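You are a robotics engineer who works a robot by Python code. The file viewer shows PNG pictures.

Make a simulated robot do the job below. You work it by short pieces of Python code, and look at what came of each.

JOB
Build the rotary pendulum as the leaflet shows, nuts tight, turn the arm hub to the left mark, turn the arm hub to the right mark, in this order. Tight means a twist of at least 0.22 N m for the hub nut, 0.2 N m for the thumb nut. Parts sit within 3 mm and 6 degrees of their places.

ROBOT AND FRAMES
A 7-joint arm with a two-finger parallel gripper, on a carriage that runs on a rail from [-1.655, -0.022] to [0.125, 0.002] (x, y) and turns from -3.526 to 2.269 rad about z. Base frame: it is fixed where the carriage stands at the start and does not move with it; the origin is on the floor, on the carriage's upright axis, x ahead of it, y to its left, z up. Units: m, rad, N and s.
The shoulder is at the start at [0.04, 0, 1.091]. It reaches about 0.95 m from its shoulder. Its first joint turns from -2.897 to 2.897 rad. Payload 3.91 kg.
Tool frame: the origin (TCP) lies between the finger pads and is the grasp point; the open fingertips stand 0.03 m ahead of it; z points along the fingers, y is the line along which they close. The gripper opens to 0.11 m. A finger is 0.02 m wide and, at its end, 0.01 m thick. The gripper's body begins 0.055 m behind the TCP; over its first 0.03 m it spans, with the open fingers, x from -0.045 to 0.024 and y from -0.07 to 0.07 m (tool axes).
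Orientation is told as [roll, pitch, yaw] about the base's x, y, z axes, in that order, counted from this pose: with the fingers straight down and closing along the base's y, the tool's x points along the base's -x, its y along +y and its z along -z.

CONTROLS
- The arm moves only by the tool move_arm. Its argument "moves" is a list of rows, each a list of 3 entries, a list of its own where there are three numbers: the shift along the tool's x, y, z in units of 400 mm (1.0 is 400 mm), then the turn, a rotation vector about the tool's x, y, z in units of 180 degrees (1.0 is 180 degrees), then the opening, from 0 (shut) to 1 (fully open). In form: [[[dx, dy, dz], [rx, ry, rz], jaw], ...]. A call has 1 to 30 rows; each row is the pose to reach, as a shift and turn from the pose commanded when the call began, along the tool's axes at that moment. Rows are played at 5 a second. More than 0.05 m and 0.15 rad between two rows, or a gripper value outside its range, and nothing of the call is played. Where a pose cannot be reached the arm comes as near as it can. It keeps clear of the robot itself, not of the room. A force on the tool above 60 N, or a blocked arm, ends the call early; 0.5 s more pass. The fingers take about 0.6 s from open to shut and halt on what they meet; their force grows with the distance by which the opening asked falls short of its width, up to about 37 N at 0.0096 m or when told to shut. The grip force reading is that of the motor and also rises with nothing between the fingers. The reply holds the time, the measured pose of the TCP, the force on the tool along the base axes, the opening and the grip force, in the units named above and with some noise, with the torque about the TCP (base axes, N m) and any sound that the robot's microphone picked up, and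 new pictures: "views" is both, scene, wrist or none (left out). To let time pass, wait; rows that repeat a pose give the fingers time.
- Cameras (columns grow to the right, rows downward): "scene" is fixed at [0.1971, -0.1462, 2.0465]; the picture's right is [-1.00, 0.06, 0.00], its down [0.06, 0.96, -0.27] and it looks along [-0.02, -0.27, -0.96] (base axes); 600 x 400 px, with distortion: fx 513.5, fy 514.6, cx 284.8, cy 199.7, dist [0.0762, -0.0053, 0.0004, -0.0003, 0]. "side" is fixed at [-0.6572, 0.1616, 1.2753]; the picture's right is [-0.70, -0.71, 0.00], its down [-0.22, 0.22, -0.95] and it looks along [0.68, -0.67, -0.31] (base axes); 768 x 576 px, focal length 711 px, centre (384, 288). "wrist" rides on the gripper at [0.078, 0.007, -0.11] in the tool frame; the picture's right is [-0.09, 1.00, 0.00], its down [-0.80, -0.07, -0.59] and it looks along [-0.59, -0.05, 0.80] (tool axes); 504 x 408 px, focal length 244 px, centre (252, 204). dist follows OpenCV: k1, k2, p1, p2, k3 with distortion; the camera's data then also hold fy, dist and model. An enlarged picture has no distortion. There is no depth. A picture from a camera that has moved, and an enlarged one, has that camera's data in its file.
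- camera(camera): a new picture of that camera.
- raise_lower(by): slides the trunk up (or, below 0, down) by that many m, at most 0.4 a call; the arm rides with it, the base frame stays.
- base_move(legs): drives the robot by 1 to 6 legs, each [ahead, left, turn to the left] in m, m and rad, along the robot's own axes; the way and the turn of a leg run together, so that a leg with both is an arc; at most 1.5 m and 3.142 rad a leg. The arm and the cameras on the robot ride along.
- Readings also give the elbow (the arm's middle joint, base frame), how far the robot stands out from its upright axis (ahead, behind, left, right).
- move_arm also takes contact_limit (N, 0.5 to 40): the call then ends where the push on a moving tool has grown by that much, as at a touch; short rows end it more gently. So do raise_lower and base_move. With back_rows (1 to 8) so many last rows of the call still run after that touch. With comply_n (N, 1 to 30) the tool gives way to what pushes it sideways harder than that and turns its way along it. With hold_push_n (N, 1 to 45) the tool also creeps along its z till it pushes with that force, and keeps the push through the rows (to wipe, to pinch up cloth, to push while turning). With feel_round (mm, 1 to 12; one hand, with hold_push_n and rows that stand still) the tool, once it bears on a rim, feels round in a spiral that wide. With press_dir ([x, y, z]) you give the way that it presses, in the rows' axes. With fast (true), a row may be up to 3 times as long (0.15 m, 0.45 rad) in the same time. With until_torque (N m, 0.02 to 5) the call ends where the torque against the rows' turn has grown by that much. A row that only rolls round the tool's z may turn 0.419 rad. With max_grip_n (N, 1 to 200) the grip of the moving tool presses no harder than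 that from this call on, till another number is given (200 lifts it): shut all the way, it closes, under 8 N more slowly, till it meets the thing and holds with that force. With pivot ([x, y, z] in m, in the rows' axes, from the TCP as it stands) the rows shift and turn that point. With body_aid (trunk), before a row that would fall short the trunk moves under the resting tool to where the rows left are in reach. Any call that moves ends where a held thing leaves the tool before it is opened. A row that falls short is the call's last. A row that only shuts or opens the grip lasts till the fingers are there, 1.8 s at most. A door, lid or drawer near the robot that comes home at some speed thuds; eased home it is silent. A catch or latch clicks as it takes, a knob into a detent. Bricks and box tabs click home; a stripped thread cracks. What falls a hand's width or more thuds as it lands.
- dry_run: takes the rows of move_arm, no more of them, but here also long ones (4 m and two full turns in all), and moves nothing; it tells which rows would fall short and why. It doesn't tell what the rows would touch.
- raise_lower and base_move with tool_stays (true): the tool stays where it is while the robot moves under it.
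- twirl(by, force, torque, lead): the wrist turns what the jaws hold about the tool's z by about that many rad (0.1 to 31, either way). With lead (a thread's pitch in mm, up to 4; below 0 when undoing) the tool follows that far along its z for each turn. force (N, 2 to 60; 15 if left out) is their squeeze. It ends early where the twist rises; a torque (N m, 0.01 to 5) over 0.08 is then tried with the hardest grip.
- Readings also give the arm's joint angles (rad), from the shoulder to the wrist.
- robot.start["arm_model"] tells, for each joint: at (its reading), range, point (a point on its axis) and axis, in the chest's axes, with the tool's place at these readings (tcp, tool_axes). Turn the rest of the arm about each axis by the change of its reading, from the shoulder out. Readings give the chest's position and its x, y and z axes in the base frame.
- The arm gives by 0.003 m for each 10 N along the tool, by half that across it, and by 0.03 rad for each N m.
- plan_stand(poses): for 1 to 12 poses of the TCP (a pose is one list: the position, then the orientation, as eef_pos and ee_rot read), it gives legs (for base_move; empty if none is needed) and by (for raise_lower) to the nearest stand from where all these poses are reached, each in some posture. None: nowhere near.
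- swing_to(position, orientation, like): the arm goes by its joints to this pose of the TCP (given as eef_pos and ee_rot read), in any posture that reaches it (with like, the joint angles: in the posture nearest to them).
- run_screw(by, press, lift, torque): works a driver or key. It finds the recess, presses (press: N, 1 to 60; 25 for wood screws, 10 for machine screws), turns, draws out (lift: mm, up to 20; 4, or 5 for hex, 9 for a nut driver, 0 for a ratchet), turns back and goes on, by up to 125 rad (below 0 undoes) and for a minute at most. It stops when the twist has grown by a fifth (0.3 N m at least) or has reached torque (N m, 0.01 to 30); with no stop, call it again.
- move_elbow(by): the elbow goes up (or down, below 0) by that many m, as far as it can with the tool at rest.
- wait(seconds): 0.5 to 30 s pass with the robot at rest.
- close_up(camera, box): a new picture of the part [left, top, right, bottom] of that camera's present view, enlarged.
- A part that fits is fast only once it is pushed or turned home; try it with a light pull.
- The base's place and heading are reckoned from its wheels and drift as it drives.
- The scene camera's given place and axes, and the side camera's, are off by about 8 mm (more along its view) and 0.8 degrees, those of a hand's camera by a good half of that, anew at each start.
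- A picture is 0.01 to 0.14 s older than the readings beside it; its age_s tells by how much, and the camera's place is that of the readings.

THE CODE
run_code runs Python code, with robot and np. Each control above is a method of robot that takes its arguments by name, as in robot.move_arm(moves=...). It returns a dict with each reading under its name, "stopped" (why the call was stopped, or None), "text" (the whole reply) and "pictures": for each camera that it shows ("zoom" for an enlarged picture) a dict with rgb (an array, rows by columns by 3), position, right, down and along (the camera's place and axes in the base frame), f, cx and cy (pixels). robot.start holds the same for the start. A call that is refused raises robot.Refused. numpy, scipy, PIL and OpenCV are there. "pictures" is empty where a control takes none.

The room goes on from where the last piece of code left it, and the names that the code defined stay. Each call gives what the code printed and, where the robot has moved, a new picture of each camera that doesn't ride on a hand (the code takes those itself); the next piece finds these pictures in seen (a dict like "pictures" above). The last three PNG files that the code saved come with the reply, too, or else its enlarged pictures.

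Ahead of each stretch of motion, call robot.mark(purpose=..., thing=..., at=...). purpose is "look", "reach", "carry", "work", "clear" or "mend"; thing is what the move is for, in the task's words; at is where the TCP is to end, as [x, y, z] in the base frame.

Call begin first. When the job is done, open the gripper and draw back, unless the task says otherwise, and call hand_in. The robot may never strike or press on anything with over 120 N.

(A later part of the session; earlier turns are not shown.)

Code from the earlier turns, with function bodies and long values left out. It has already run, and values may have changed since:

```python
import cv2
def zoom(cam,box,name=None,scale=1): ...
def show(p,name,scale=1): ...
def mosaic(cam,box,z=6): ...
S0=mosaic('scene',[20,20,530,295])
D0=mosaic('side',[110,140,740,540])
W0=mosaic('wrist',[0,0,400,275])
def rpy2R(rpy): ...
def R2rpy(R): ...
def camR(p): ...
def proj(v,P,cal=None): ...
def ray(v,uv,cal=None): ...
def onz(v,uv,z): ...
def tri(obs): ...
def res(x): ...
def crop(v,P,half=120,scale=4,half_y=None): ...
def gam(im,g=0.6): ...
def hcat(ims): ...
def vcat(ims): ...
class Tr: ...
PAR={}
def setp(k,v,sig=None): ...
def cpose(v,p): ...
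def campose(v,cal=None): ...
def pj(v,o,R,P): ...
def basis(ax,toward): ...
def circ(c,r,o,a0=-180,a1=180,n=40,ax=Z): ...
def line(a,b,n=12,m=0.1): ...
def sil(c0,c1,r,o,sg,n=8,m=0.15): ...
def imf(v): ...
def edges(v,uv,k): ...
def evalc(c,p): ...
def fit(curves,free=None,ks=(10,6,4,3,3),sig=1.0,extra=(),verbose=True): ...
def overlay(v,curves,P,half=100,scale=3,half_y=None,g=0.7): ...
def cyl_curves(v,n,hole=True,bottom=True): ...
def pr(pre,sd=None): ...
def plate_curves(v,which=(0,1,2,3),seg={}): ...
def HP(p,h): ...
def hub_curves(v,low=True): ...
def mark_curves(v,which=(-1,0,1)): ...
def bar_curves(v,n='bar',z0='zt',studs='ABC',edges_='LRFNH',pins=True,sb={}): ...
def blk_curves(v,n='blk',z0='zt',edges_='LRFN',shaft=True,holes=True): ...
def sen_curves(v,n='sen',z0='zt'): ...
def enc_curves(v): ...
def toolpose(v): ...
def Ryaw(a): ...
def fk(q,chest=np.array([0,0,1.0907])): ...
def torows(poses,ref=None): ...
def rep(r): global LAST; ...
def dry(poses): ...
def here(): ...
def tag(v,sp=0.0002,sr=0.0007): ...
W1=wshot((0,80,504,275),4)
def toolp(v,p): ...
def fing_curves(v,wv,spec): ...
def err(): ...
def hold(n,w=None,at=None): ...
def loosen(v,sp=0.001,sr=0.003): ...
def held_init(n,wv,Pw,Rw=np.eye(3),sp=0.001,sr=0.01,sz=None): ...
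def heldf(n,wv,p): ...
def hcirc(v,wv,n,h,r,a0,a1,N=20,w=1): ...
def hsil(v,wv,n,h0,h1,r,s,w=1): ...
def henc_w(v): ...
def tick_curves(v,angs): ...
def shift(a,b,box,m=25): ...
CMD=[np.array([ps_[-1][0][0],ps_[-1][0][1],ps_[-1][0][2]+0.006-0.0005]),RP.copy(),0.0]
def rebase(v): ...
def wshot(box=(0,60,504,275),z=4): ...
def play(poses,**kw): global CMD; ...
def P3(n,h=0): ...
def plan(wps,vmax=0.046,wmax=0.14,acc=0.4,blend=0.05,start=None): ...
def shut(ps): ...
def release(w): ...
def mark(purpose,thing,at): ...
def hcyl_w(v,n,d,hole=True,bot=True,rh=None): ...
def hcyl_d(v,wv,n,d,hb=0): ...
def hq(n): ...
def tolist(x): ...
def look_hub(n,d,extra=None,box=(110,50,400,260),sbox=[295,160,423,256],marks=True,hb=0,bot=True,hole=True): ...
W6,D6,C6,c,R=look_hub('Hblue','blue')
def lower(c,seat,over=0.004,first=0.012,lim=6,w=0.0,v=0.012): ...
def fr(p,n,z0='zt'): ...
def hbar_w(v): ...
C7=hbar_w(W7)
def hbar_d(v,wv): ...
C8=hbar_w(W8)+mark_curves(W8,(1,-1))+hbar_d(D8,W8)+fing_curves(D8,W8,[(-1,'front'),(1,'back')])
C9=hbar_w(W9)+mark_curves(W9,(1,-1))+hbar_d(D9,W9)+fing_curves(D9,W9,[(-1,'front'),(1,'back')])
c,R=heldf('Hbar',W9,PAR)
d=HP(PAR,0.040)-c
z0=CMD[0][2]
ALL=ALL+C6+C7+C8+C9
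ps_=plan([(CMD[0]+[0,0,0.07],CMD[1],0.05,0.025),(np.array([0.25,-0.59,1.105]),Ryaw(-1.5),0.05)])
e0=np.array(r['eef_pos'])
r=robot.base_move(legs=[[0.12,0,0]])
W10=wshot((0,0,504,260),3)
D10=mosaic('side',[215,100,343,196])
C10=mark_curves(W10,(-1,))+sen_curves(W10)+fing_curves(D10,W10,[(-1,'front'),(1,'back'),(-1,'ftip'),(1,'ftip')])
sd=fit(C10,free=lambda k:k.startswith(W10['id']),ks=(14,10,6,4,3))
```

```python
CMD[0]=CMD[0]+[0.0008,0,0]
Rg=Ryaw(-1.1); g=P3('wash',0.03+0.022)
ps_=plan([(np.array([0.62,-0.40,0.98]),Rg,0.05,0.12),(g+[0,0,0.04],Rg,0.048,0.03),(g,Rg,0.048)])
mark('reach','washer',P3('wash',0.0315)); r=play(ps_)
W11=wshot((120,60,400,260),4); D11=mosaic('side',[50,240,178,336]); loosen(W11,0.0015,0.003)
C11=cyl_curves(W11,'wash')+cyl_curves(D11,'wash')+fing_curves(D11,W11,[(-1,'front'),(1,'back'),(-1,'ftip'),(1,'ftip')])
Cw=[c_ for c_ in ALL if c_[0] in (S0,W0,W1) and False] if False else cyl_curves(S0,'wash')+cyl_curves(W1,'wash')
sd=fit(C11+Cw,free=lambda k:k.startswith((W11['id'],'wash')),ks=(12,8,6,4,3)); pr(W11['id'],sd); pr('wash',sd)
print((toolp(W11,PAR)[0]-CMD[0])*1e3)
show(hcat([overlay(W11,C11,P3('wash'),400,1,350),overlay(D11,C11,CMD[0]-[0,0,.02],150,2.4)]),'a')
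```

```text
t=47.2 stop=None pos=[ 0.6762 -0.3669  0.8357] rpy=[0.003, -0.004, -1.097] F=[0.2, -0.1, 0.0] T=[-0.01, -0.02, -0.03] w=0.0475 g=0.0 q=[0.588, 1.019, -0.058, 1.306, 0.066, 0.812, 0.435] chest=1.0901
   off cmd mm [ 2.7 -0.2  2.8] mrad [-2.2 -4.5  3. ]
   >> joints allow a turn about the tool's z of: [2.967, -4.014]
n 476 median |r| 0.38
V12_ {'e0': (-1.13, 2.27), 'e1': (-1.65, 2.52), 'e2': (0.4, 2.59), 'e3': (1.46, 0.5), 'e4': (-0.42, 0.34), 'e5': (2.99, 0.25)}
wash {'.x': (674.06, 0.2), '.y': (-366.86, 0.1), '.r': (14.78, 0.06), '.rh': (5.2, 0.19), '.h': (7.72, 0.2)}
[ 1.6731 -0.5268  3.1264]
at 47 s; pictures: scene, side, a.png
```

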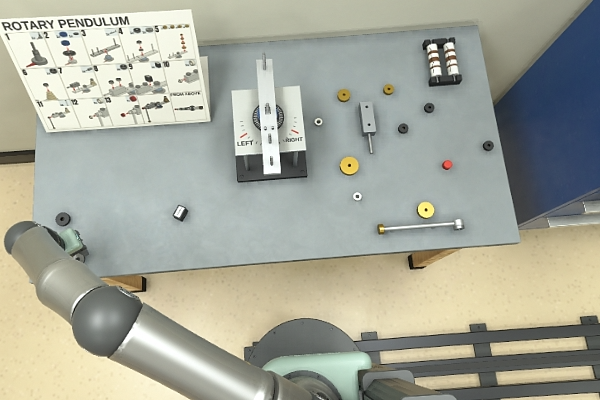

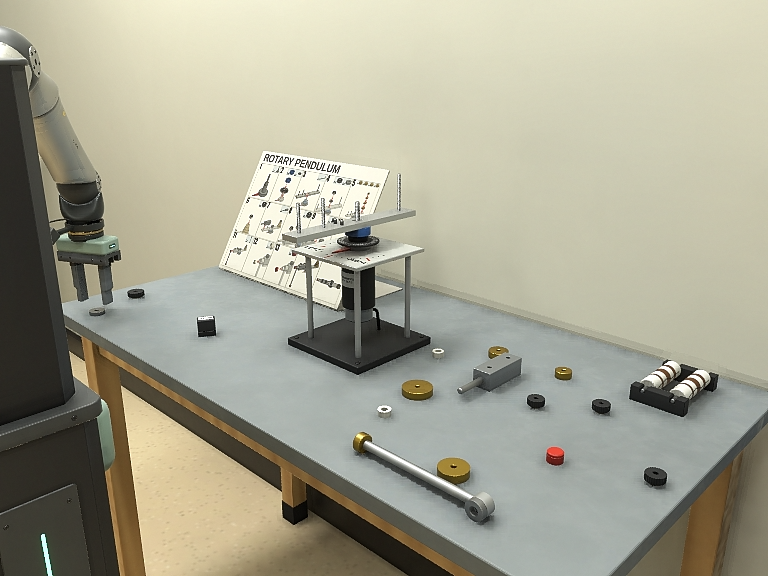

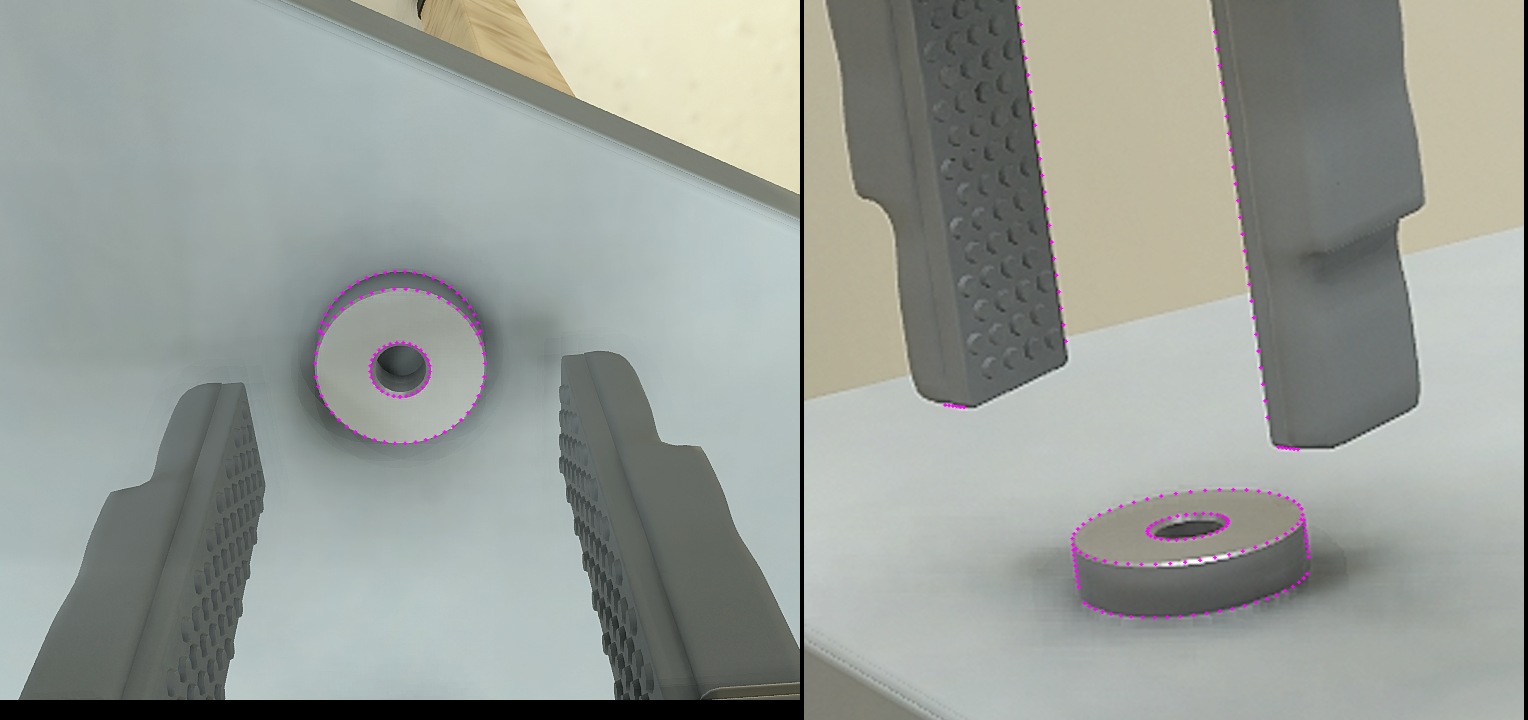

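```python
def descend_grip(W,g,w,v=0.014):
    d=np.asarray(g)-toolp(W,PAR)[0]
    ps=plan([(CMD[0]+[d[0],d[1],d[2]*0.5],CMD[1],(w+CMD[2])/2,0.008),(CMD[0]+d,CMD[1],w)],vmax=v)
    return play(ps+hold(2,0.0,ps[-1]))
def inhand(n,d,P,**kw):
    W=wshot((170,110,340,240),5); held_init(n,W,P,sp=0.002,sr=0.006)
    C=hcyl_w(W,n,d,**kw); sd=fit(C,free=lambda k:k.startswith(n),ks=(22,14,8,5,3)); pr(n,sd)
    show(overlay(W,C,heldf(n,W,PAR)[0],350,1.2,280),'b'); return W,C
r=descend_grip(W11,P3('wash',0.0313),0.044)
W12,C12=inhand('Hwash','wash',P3('wash'))
```

```text
t=48.8 stop=None pos=[ 0.6753 -0.3666  0.8096] rpy=[-0.001, -0.004, -1.098] F=[-0.5, 0.5, 3.4] T=[-0.01, 0.0, 0.04] w=0.0284 g=36.9 q=[0.586, 1.065, -0.058, 1.292, 0.068, 0.784, 0.435] chest=1.0901
   off cmd mm [ 2.9 -0.3  0.5] mrad [-4.  -0.9  2. ]
   >> mean force: [-0.41, 0.22, 3.34]
   >> joints allow a turn about the tool's z of: [3.142, -4.014]
n 106 median |r| 0.79
Hwash {'.t0': (0.49, 0.3), '.r0': (0.46, 5.63), '.t1': (0.26, 0.11), '.r1': (0.65, 5.58), '.t2': (30.38, 0.56), '.r2': (-0.0, 5.75)}
at 49 s; pictures: scene, side, b.png
```

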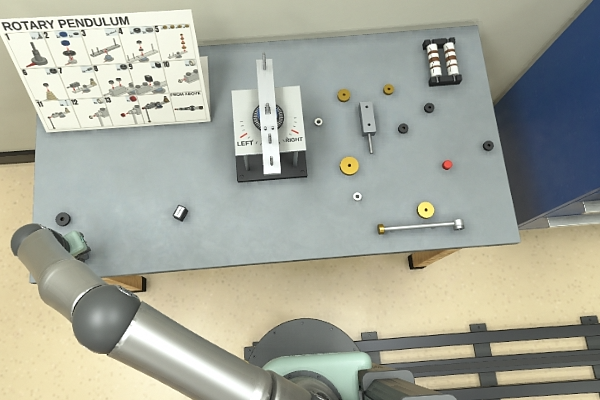

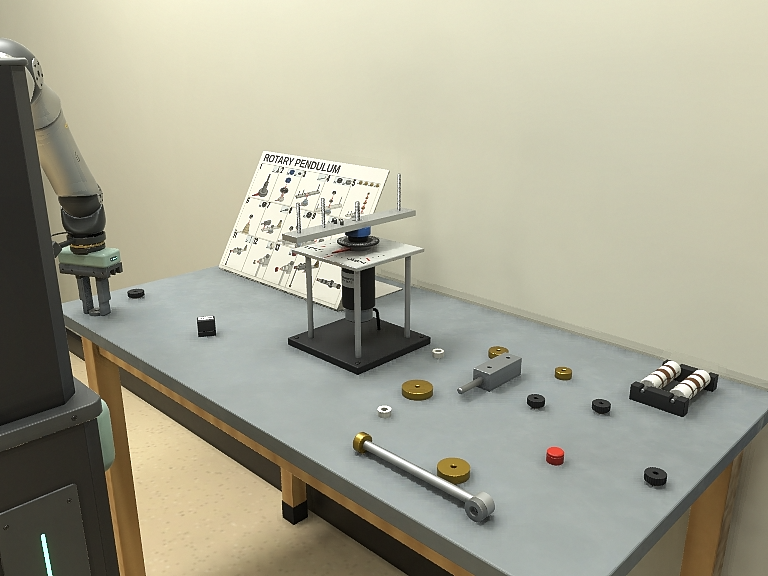

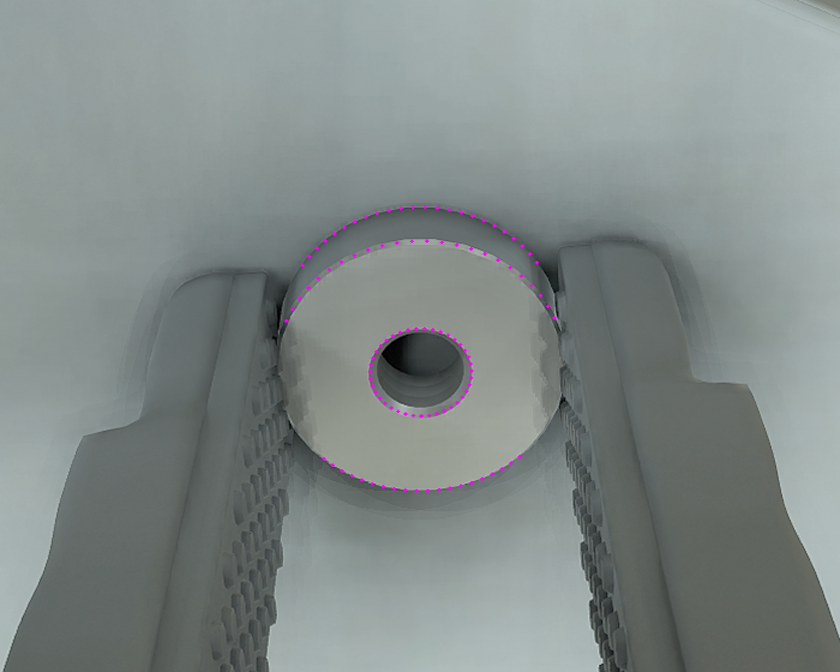

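```python
YP=PAR['st.a']-np.pi; RP=Ryaw(YP)
def carry_hub(n,h=0.081+0.008):
    tgt=HP(PAR,h)-RP@hq(n)
    ps=plan([(CMD[0]+[-0.01,0,0.08],CMD[1],0,0.05),(np.array([0.42,-0.54,1.10]),Ryaw(-1.4),0,0.12),(tgt+[0.005,0,0.028],RP,0,0.025),(tgt,RP,0,0,0.012)])
    return play(ps)
mark('carry','washer',HP(PAR,0.05)-RP@hq('Hwash'))
r=carry_hub('Hwash')
# the arm as it now lies on the hub
setp('arm.x',PAR['st.x'],.0005); setp('arm.y',PAR['st.y'],.0005); setp('arm.a',PAR['st.a'],.02); setp('arm.z',PAR['st.z']+.040,.0005)
def arm_w(v,studs='B',u0=0.03,u1=0.12):
    cs=bar_curves(v,'arm','arm.z',studs=studs,edges_='')
    for s in (1,-1): cs.append((v,lambda p,o,s=s:line(fr(p,'arm','arm.z')(u0,s*p['B.hw'],p['B.t']),fr(p,'arm','arm.z')(u1,s*p['B.hw'],p['B.t']),24,0)))
    return cs
def arm_d(v,studs='ABC'):
    cs=bar_curves(v,'arm','arm.z',studs=studs,edges_='',pins=False); Ff=lambda p:fr(p,'arm','arm.z')
    for h in (0,'B.t'):
        g=lambda p,h=h:(p[h] if h else 0)
        cs.append((v,lambda p,o,g=g:line(Ff(p)(.03,p['B.hw'],g(p)),Ff(p)(.14,p['B.hw'],g(p)),24,0),.7))
        cs.append((v,lambda p,o,g=g:line(Ff(p)(-.03,p['B.hw'],g(p)),Ff(p)(-.12,p['B.hw'],g(p)),24,0),.7))
        cs.append((v,lambda p,o,g=g:line(Ff(p)(p['B.l1'],p['B.hw'],g(p)),Ff(p)(p['B.l1'],-p['B.hw'],g(p)),10),.7))
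    return cs
W13,D13,C13,c,R=look_hub('Hwash','wash',sbox=[265,160,460,256]); print((c-HP(PAR,0))*1e3)
Ca=arm_w(W13)+arm_d(D13); sd=fit(Ca,free=lambda k:k.startswith('arm.'),ks=(10,6,4,3)); pr('arm.',sd); pr('st.')
```

```text
t=53.3 stop=None pos=[ 0.194  -0.6272  1.0775] rpy=[0.004, -0.009, -1.557] F=[-0.5, 0.0, -0.6] T=[0.0, 0.01, 0.02] w=0.0284 g=36.8 q=[1.391, 0.714, -0.227, 1.182, 0.159, 1.258, -0.056] chest=1.0901
   off cmd mm [0.6 0.8 1.4] mrad [-8.9 -4.1 -0.7]
   >> joints allow a turn about the tool's z of: [3.316, -3.316]
n 245 median |r| 0.36
Hwash {'.t0': (0.77, 0.14), '.r0': (-0.98, 5.56), '.t1': (0.25, 0.11), '.r1': (0.49, 5.34), '.t2': (29.82, 0.23), '.r2': (-0.0, 5.75)}
V14_ {'e0': -3.95, 'e1': -1.01, 'e2': 1.22, 'e3': 1.51, 'e4': 0.53, 'e5': 0.3}
part at [ 0.1954 -0.6273  1.0469] axis [-0.002   0.0034  1.    ]
[ 1.7264  0.2466 90.1527]
n 275 median |r| 0.37
arm. {'x': (193.57, 0.08), 'y': (-627.68, 0.09), 'a': (1578.79, 1.43), 'z': (996.23, 0.08)}
st. {'x': 193.65, 'y': -627.54, 'a': 1585.32, 'z': 956.73, 'hp': 79.5}
at 53 s; pictures: scene, side, a.png
```

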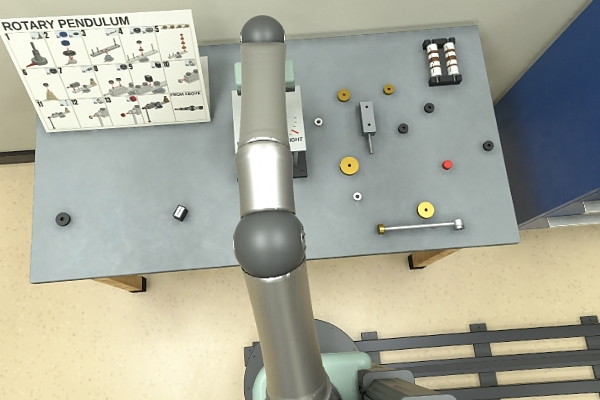

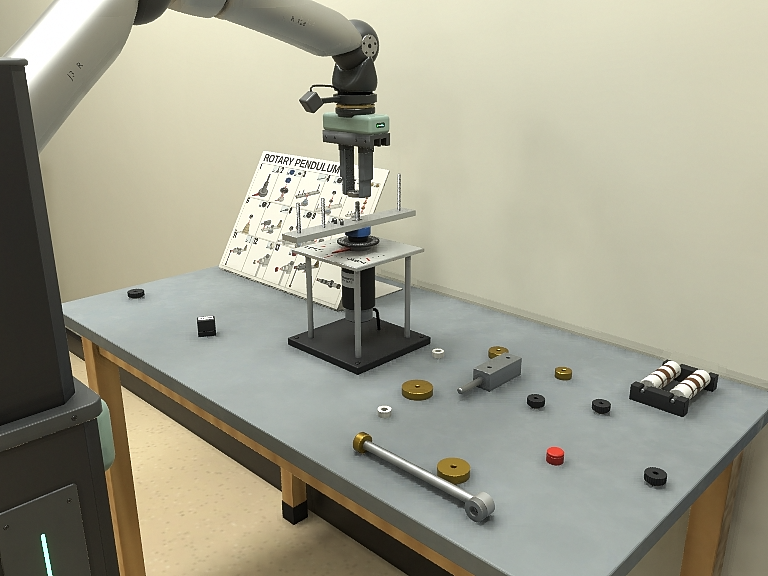

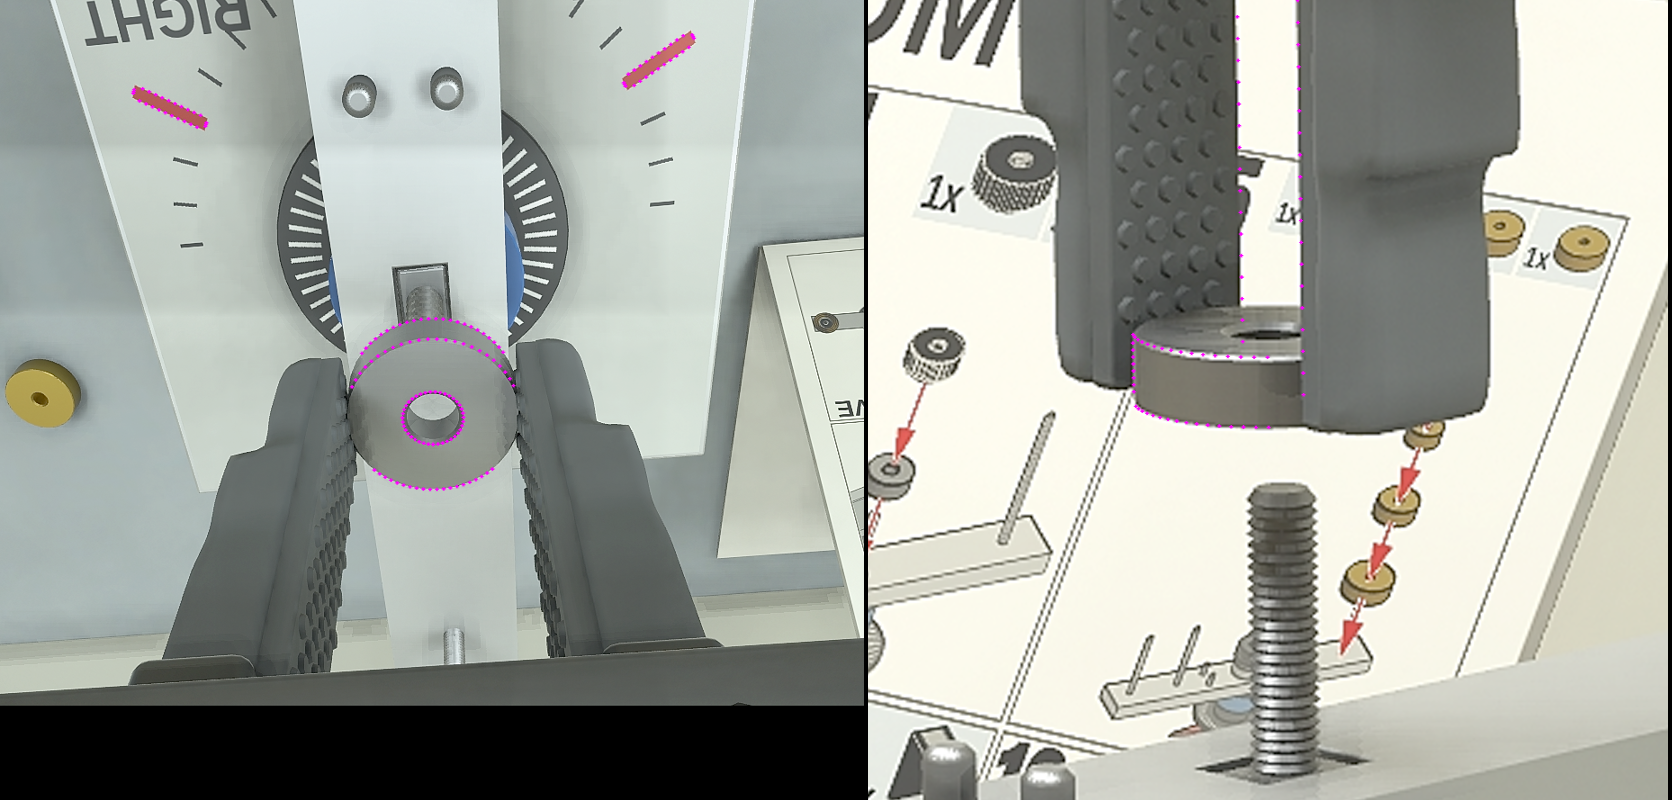

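```python
seat=HP(PAR,0.0497); c2=c.copy(); c2[:2]=seat[:2]+0.8*(c[:2]-seat[:2])
r=lower(c2,seat,first=0.006,lim=7,v=0.008)
show(gam(mosaic('side',[295,170,423,266])['rgb']),'b',1.5)
```

```text
t=55.8 stop=stopped in row 7: the force on the tool changed by as much as was asked; the commanded pose now lies on the row's line, as far along as the tool got pos=[ 0.1938 -0.6273  1.0354] rpy=[0.004, -0.009, -1.557] F=[-0.1, -0.2, -0.4] T=[-0.01, 0.02, 0.02] w=0.0284 g=37.2 q=[1.391, 0.745, -0.223, 1.239, 0.169, 1.168, -0.068] chest=1.09
   off cmd mm [1.8 0.9 1.4] mrad [-8.9 -4.1 -0.7]
   >> joints allow a turn about the tool's z of: [3.491, -3.491]
   >> stopped in row 7: the force on the tool changed by as much as was asked; the commanded pose now lies on the row's line, as far along as the tool got
short of seat by mm -1.64
at 56 s; pictures: scene, side, b.png
```

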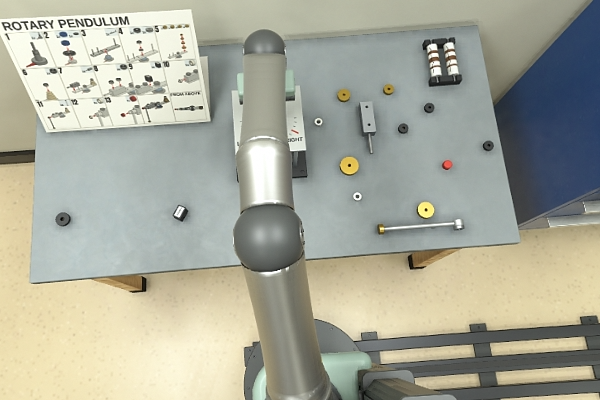

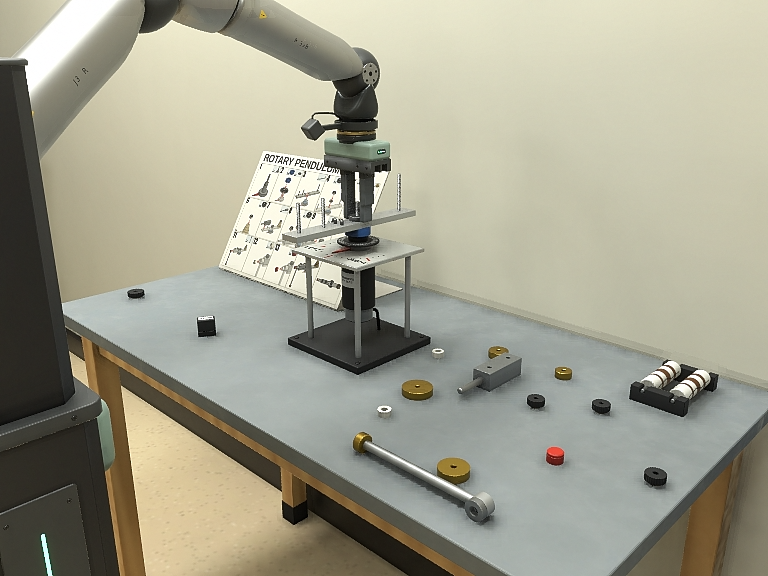

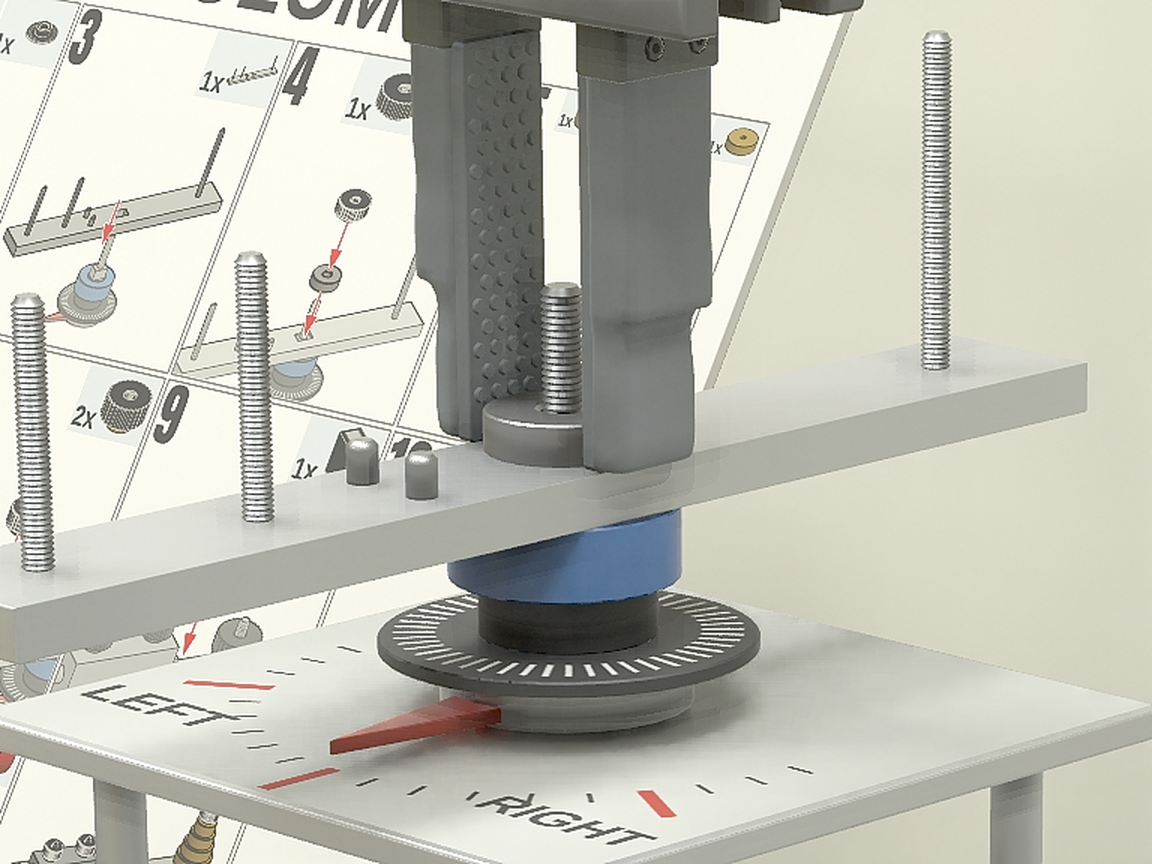

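```python
def finger_boxes(pose,w):
    pt,Rt=pose[:2]; B=[]
    for s in (1,-1):
        B.append((pt+Rt@[0,s*(w/2+.0055),.0165],Rt,np.array([.0107,.0062,.0142])))
        B.append((pt+Rt@[0,s*(w/2+.008),-.026],Rt,np.array([.0107,.0087,.030])))
    B.append((pt+Rt@[-.0105,0,-.085],Rt,np.array([.0355,.071,.031])))
    return B
def occluded(o,P,boxes):
    m=np.zeros(len(P),bool)
    for c,R,h in boxes:
        a=(o-c)@R; d=(P-o)@R; d=np.where(abs(d)<1e-12,1e-12,d)
        t1=(-h-a)/d; t2=(h-a)/d; tn=np.minimum(t1,t2).max(1); tf=np.maximum(t1,t2).min(1)
        m|=(tn<tf)&(tn<1)&(tf>0)
    return m
_edges=edges; _evalc=evalc; CURM=[None]
def evalc(c,p):
    v,fn=c[:2]; o,R=cpose(v,p); P=fn(p,o); CURM[0]=(c,o,P); return pj(v,o,R,P)
def edges(v,uv,k):
    e,n,ok=_edges(v,uv,k); c,o,P=CURM[0]
    if 'occ' in v and not getattr(c[1],'noocc',False): ok=ok&~occluded(o,P,v['occ'])
    return e,n,ok
def overlay(v,curves,P,half=100,scale=3,half_y=None,g=0.7):
    c=crop(v,P,half,scale,half_y); im=gam(c['rgb'],g).copy()
    for cu in curves:
        if cu[0] is v:
            o,R=cpose(v,PAR); Q=cu[1](PAR,o)
            if 'occ' in v and not getattr(cu[1],'noocc',False): Q=Q[~occluded(o,Q,v['occ'])]
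            for q in pj(c,o,R,Q):
                if abs(q).max()<1e4: cv2.circle(im,(int((q[0]-.5)*16),int((q[1]-.5)*16)),20,(255,0,255),-1,cv2.LINE_AA,4)
    return im
def fing_auto(D,W):
    """finger edges that stand against the background, seen from D"""
    pt,Rt=W['cmd'][:2]; a=Rt.T@(np.array(D['position'])-pt); near=1 if a[1]>0 else -1; f,b=('front','back') if a[0]>0 else ('back','front')
    cs=fing_curves(D,W,[(near,f),(-near,b)])
    cs[0][1].noocc=True
    boxes=finger_boxes(W['cmd'],W['w']); nb=boxes[:2] if near==1 else boxes[2:4]
    o=np.array(D['position'])
    if occluded(o,cs[1][1](PAR,o),[(c,R,h+.001) for c,R,h in nb]).any(): cs=cs[:1]
    else: cs[1][1].noocc=True
    return cs
def shots(box=(110,50,400,260),sbox=None,z=4):
    W=wshot(box,z); W['occ']=finger_boxes(CMD,W['w'])
    if sbox is None:
        c=CMD[0]+CMD[1]@[0,0,0.03]; u=proj(D0,c); x=(u[0]-D0['cx'])/6+384; y=(u[1]-D0['cy'])/6+288; sbox=[int(x-64),int(y-48),int(x-64)+128,int(y-48)+96]
    D=mosaic('side',sbox); D['occ']=W['occ']; return W,D
def hcyl_d(v,wv,n,d,hb=0):
    return [hcirc(v,wv,n,hb,d+'.r',-80,80,30),hsil(v,wv,n,hb,d+'.h',d+'.r',-1),hsil(v,wv,n,hb,d+'.h',d+'.r',1),hcirc(v,wv,n,d+'.h',d+'.r',-85,85,30,.6),hcirc(v,wv,n,d+'.h',d+'.r',95,265,30,.6)]
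def reach_err(): return np.array(LAST['eef_pos'])-CMD[0]
CMD[0]=CMD[0]+[0.001,0.0004,0.0008]
release(0.044)
g=P3('hnut',0.03+0.025); Rg=Ryaw(0.0)
ps_=plan([(CMD[0]+[0,0,0.062],CMD[1],0.046,0.02),(np.array([0.62,-0.49,1.03]),Ryaw(-0.4),0.052,0.12),(g+[0,0,0.04],Rg,0.052,0.03),(g,Rg,0.052,0,0.016)])
dry(ps_); print(np.array([p[0] for p in ps_])[:6])
mark('reach','hub nut',P3('hnut',0.034)); r=play(ps_)
W14,D14=shots((120,60,400,260)); loosen(W14,0.0015,0.003)
def nut_curves(v,n): return cyl_curves(v,n,bottom=False)
C14=nut_curves(W14,'hnut')+nut_curves(D14,'hnut')+fing_auto(D14,W14)
sd=fit(C14+nut_curves(S0,'hnut')+nut_curves(W0,'hnut'),free=lambda k:k.startswith((W14['id'],'hnut')),ks=(12,8,6,4,3)); pr(W14['id'],sd); pr('hnut',sd)
print((toolp(W14,PAR)[0]-CMD[0])*1e3)
show(hcat([overlay(W14,C14,P3('hnut'),300,1.3,280),overlay(D14,C14,CMD[0]-[0,0,.035],120,3)]),'a')
```

```text
t=56.4 stop=None pos=[ 0.1938 -0.6272  1.0353] rpy=[0.004, -0.009, -1.557] F=[0.3, 0.4, -1.0] T=[-0.01, -0.01, 0.02] w=0.0443 g=0.1 q=[1.391, 0.745, -0.223, 1.239, 0.169, 1.168, -0.068] chest=1.0901
   off cmd mm [0.8 0.6 0.5] mrad [-8.9 -4.1 -0.7]
   >> mean force: [-0.16, -0.18, 0.16]
   >> joints allow a turn about the tool's z of: [3.491, -3.491]
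21 rows: every row is in reach
[[ 0.193  -0.6278  1.0433]
 [ 0.193  -0.6278  1.0689]
 [ 0.2078 -0.623   1.0942]
 [ 0.2486 -0.6099  1.0881]
 [ 0.2903 -0.5964  1.0816]
 [ 0.3319 -0.583   1.0751]]
t=60.9 stop=None pos=[ 0.7128 -0.471   0.8375] rpy=[0.0, -0.005, -0.001] F=[-0.2, 0.6, -0.6] T=[0.01, 0.03, -0.04] w=0.0519 g=0.1 q=[0.74, 1.328, 0.101, 0.641, -0.105, 1.171, -0.672] chest=1.0901
   off cmd mm [ 0.5 -2.9  1.6] mrad [-0. -5. -1.]
   >> joints allow a turn about the tool's z of: [3.84, -2.443]
n 352 median |r| 0.52
V15_ {'e0': (-0.25, 2.65), 'e1': (-1.24, 2.77), 'e2': (0.22, 2.79), 'e3': (0.51, 0.67), 'e4': (-1.83, 0.47), 'e5': (1.55, 0.99)}
hnut {'.x': (712.36, 0.31), '.y': (-468.27, 0.21), '.r': (16.5, 0.14), '.rh': (4.13, 0.21), '.h': (13.59, 0.24)}
[ 0.6483 -1.8437  1.6528]
at 61 s; pictures: scene, side, a.png
```

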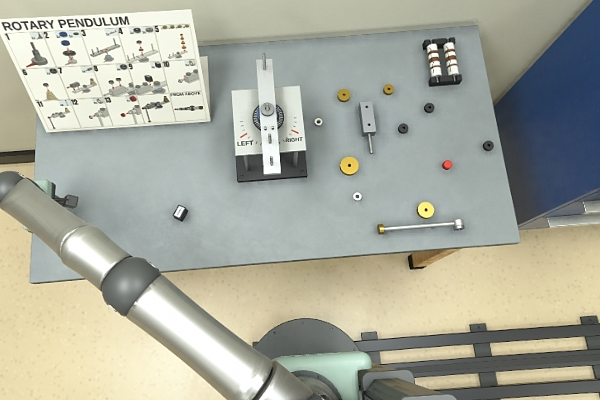

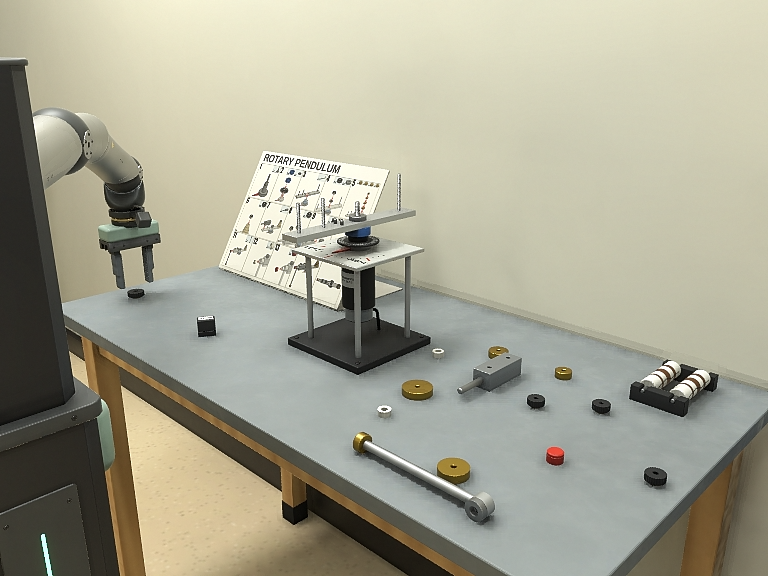

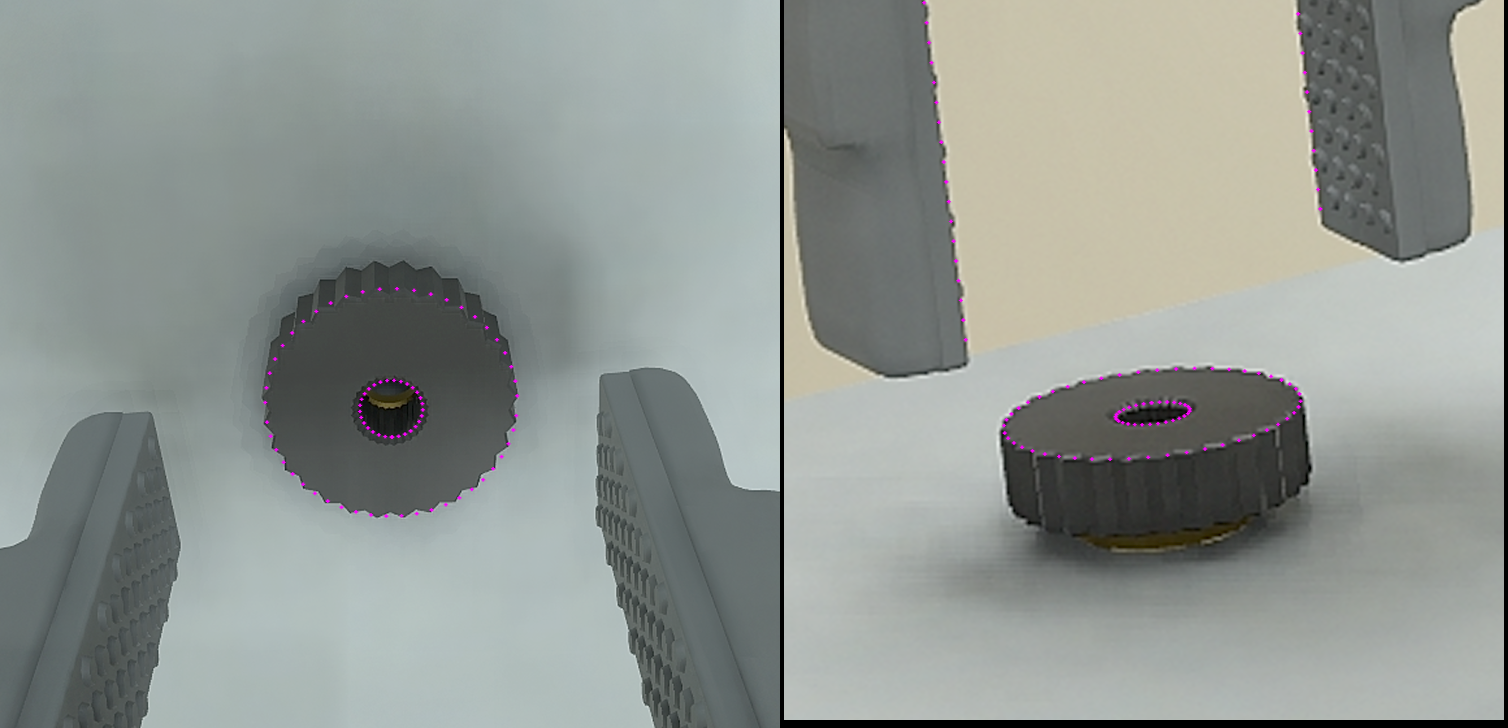

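```python
def descend_grip(W,g,w,v=0.014,k=0.6):
    e=toolp(W,PAR)[0]-CMD[0]; d=np.asarray(g)-CMD[0]-k*e
    ps=plan([(CMD[0]+[d[0],d[1],d[2]*0.5],CMD[1],(w+CMD[2])/2,0.008),(CMD[0]+d,CMD[1],w)],vmax=v)
    return play(ps+hold(2,0.0,ps[-1]))
def inhand(n,d,P,**kw):
    W=wshot((170,110,340,240),5); W['occ']=finger_boxes(CMD,W['w']); held_init(n,W,P,sp=0.002,sr=0.006)
    C=hcyl_w(W,n,d,**kw); sd=fit(C,free=lambda k:k.startswith(n),ks=(22,14,8,5,3)); pr(n,sd)
    show(overlay(W,C,heldf(n,W,PAR)[0],350,1.2,280),'b'); return W,C
r=descend_grip(W14,P3('hnut',0.0333),0.048)
W15,C15=inhand('Hhn','hnut',P3('hnut'),bot=False)
```

```text
t=62.9 stop=None pos=[ 0.7126 -0.4696  0.8139] rpy=[-0.003, -0.001, -0.001] F=[-0.1, -0.4, 0.5] T=[0.0, -0.04, 0.01] w=0.0324 g=36.9 q=[0.735, 1.375, 0.098, 0.607, -0.106, 1.159, -0.672] chest=1.0901
   off cmd mm [ 0.6 -2.4  0.7] mrad [-3. -1. -1.]
   >> mean force: [0.04, -0.08, 0.3]
   >> joints allow a turn about the tool's z of: [3.84, -2.443]
n 79 median |r| 0.9
Hhn {'.t0': (0.34, 0.53), '.r0': (0.15, 5.64), '.t1': (0.2, 0.15), '.r1': (0.25, 5.62), '.t2': (34.0, 0.83), '.r2': (-0.0, 5.75)}
at 63 s; pictures: scene, side, b.png
```

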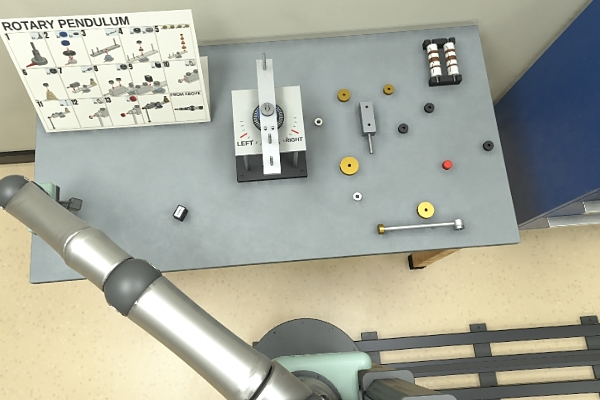

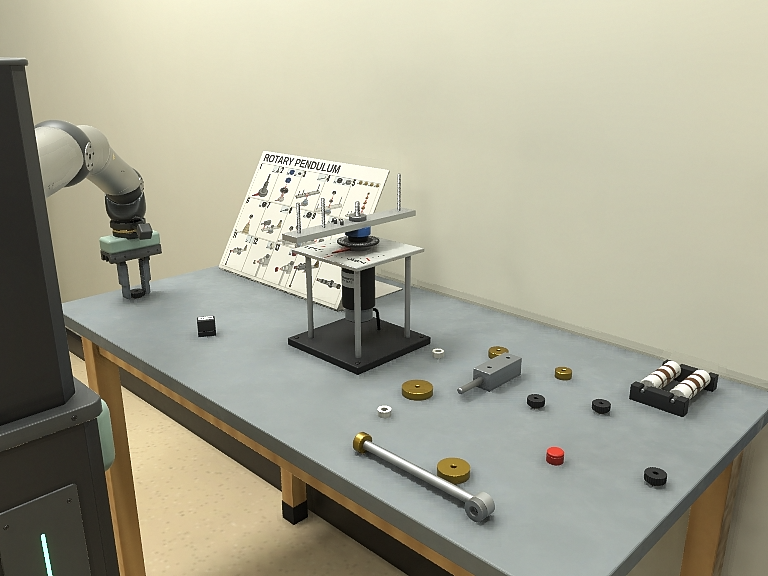

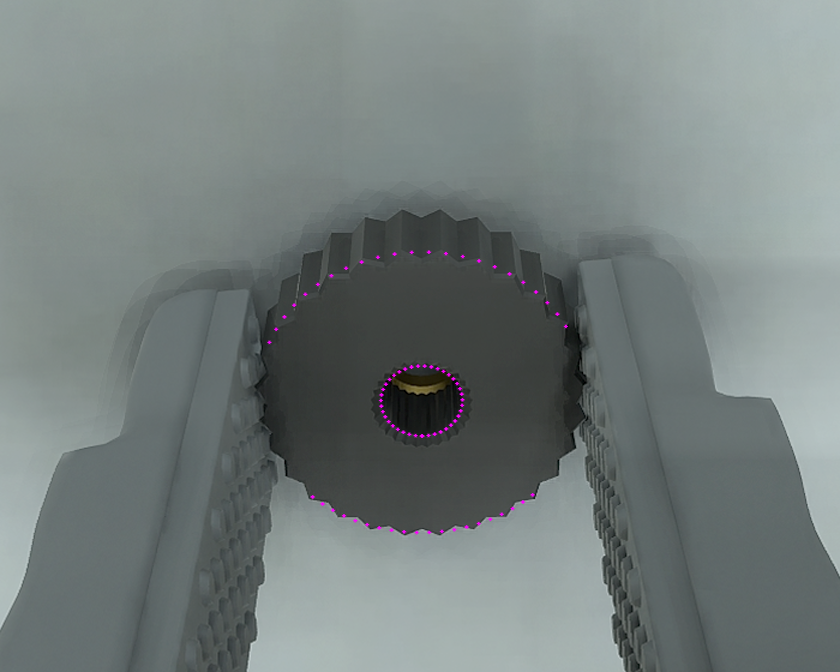

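```python
RN=Ryaw(1.15)
tgt=HP(PAR,0.081+0.007)-RN@hq('Hhn')
ps_=plan([(CMD[0]+[-0.012,0.004,0.08],CMD[1],0,0.05),(np.array([0.42,-0.54,1.10]),Ryaw(0.7),0,0.12),(tgt+[0.005,0,0.028],RN,0,0.025),(tgt,RN,0,0,0.012)])
dry(ps_)
mark('carry','hub nut',HP(PAR,0.079)-RN@hq('Hhn')); r=play(ps_)
def look(n,d,extra=None,box=(110,30,400,260),marks=(1,-1),hb=0,bot=True,hole=True,free=(),sbox=None):
    W,D=shots(box,sbox); loosen(W,0.0012,0.004)
    C=hcyl_w(W,n,d,bot=bot,hole=hole)+hcyl_d(D,W,n,d,hb)+fing_auto(D,W)+mark_curves(W,marks)+(extra(W,D) if extra else [])
    sd=fit(C,free=lambda k:k.startswith((n,W['id'])+tuple(free)),ks=(12,8,5,3,3)); pr(n,sd); pr(W['id'])
    c,R=heldf(n,W,PAR); print('part at',c,'axis',R[:,2],'tool-cmd',(toolp(W,PAR)[0]-CMD[0])*1e3)
    show(hcat([overlay(W,C,c,520,0.85,470),overlay(D,C,c,160,2.5)]),'a')
    return W,D,C,c,R
W16,D16,C16,c,R=look('Hhn','hnut',hb=0.0045,bot=False,box=(90,30,420,260)); print((c-HP(PAR,0))*1e3)
```

```text
20 rows: every row is in reach
t=67.4 stop=None pos=[ 0.1944 -0.6263  1.0809] rpy=[-0.001, 0.004, 1.145] F=[-0.8, -0.5, 0.4] T=[0.03, 0.03, -0.03] w=0.0324 g=37.6 q=[1.712, 0.723, 0.347, 1.176, -0.239, 1.279, -2.522] chest=1.09
   off cmd mm [0.4 1.  2.2] mrad [-4.1  0.7 -5. ]
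   >> joints allow a turn about the tool's z of: [6.109, -0.524]
n 154 median |r| 0.53
Hhn {'.t0': (0.38, 0.27), '.r0': (1.26, 5.5), '.t1': (-0.86, 0.19), '.r1': (-0.16, 5.47), '.t2': (33.01, 0.45), '.r2': (0.0, 5.75)}
V17_ {'e0': 0.23, 'e1': -0.16, 'e2': 0.26, 'e3': 0.94, 'e4': 0.86, 'e5': 1.07}
part at [ 0.1955 -0.6271  1.0468] axis [-0.0014  0.0001  1.    ] tool-cmd [0.9381 0.8989 1.0965]
[ 1.8962  0.4304 90.0813]
at 67 s; pictures: scene, side, a.png
```

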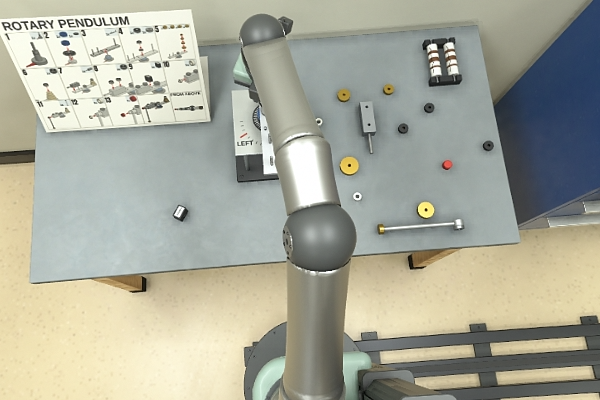

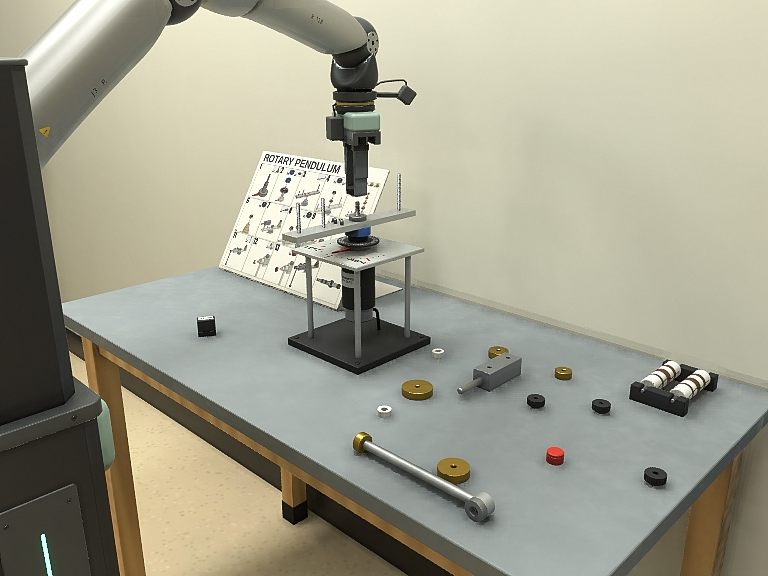

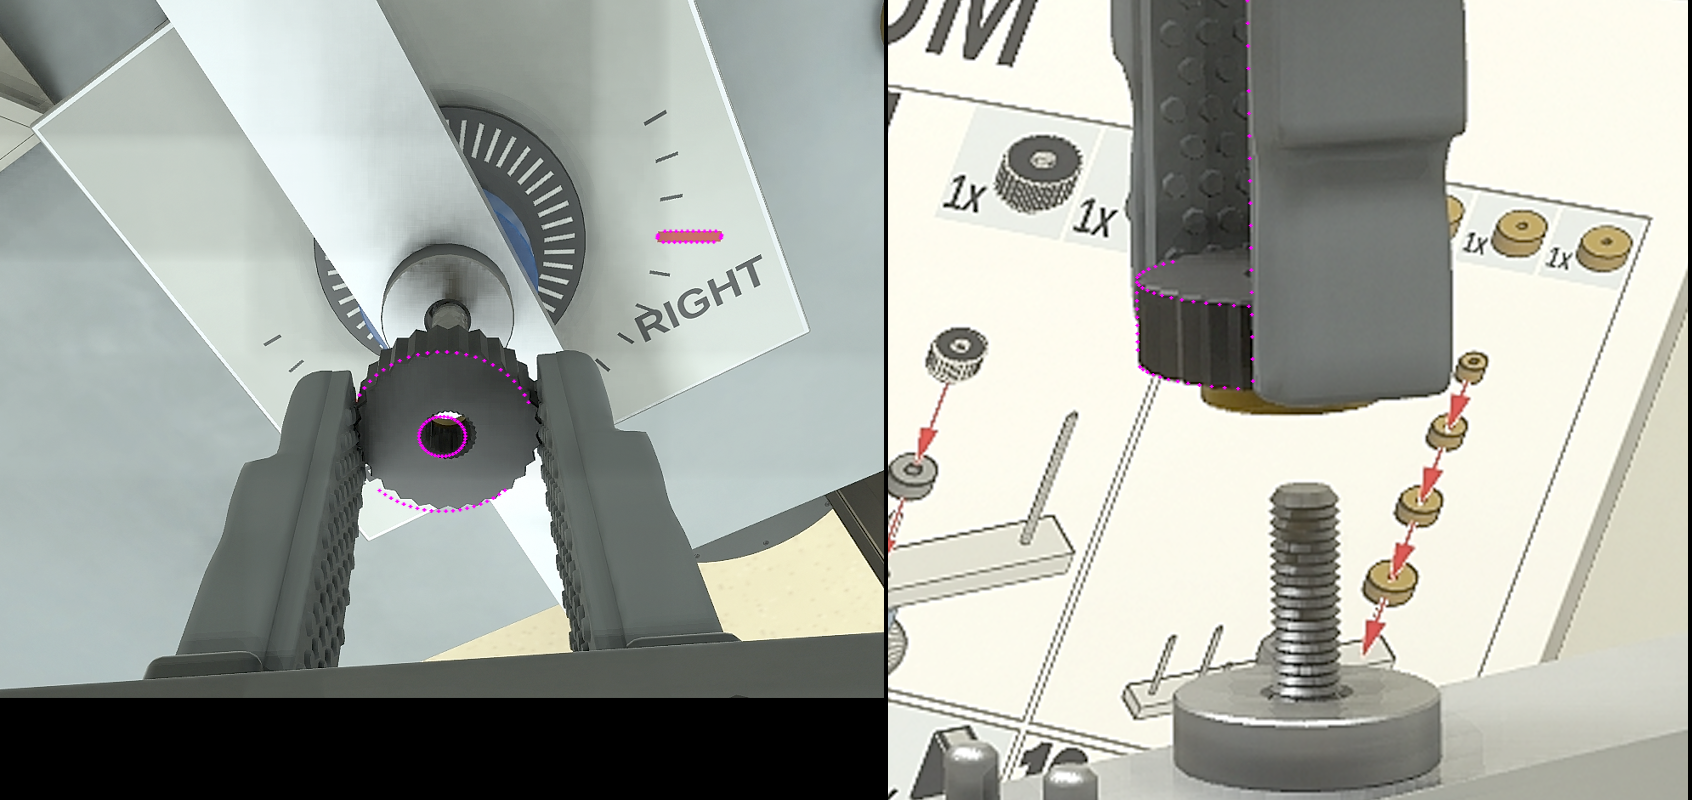

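```python
_hi=held_init
def held_init(n,wv,Pw,Rw=np.eye(3),sp=0.001,sr=0.01,sz=None):
    _hi(n,wv,Pw,Rw,sp,sr,sz); setp(n+'.t1',0.00022,0.00005)
setp('Hhn.t1',0.00022,0.00003); PAR['Hhn.t0']=0.00034; PAR['Hhn.t2']=0.034
setp('hnut.rb',0.011,0.002)
def arm_far_w(v,u0=-0.03,u1=-0.11):
    return [(v,lambda p,o,s=s:line(fr(p,'arm','arm.z')(u0,s*p['B.hw'],p['B.t']),fr(p,'arm','arm.z')(u1,s*p['B.hw'],p['B.t']),24,0)) for s in (1,-1)]
C16b=C16+arm_far_w(W16)+[hcirc(D16,W16,'Hhn',0,'hnut.rb',-85,85,30,1.5),hsil(D16,W16,'Hhn',0,0.004,'hnut.rb',-1)]+C15
sd=fit(C16b,free=lambda k:k.startswith(('Hhn',W16['id'],'hnut.rb')),ks=(6,5,4,3,3)); pr('Hhn',sd); pr(W16['id']); pr('hnut')
c,R=heldf('Hhn',W16,PAR); print((c-HP(PAR,0))*1e3,R[:,2],(toolp(W16,PAR)[0]-CMD[0])*1e3)
show(hcat([overlay(W16,C16b,c,320,1.3,300),overlay(D16,C16b,c,130,3)]),'a')
```

```text
n 281 median |r| 0.49
Hhn {'.t0': (0.02, 0.23), '.r0': (-0.08, 4.41), '.t1': (0.22, 0.03), '.r1': (0.76, 5.12), '.t2': (33.86, 0.34), '.r2': (0.0, 5.75)}
V17_ {'e0': -2.38, 'e1': 0.55, 'e2': -0.8, 'e3': 1.1, 'e4': 0.98, 'e5': 2.42}
hnut {'.x': 712.36, '.y': -468.27, '.r': 16.5, '.rh': 4.13, '.h': 13.59, '.rb': 9.18}
[ 1.1944  0.8964 90.3704] [0.0009 0.003  1.    ] [1.0993 0.6838 2.2345]
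at 67 s; pictures: a.png
```

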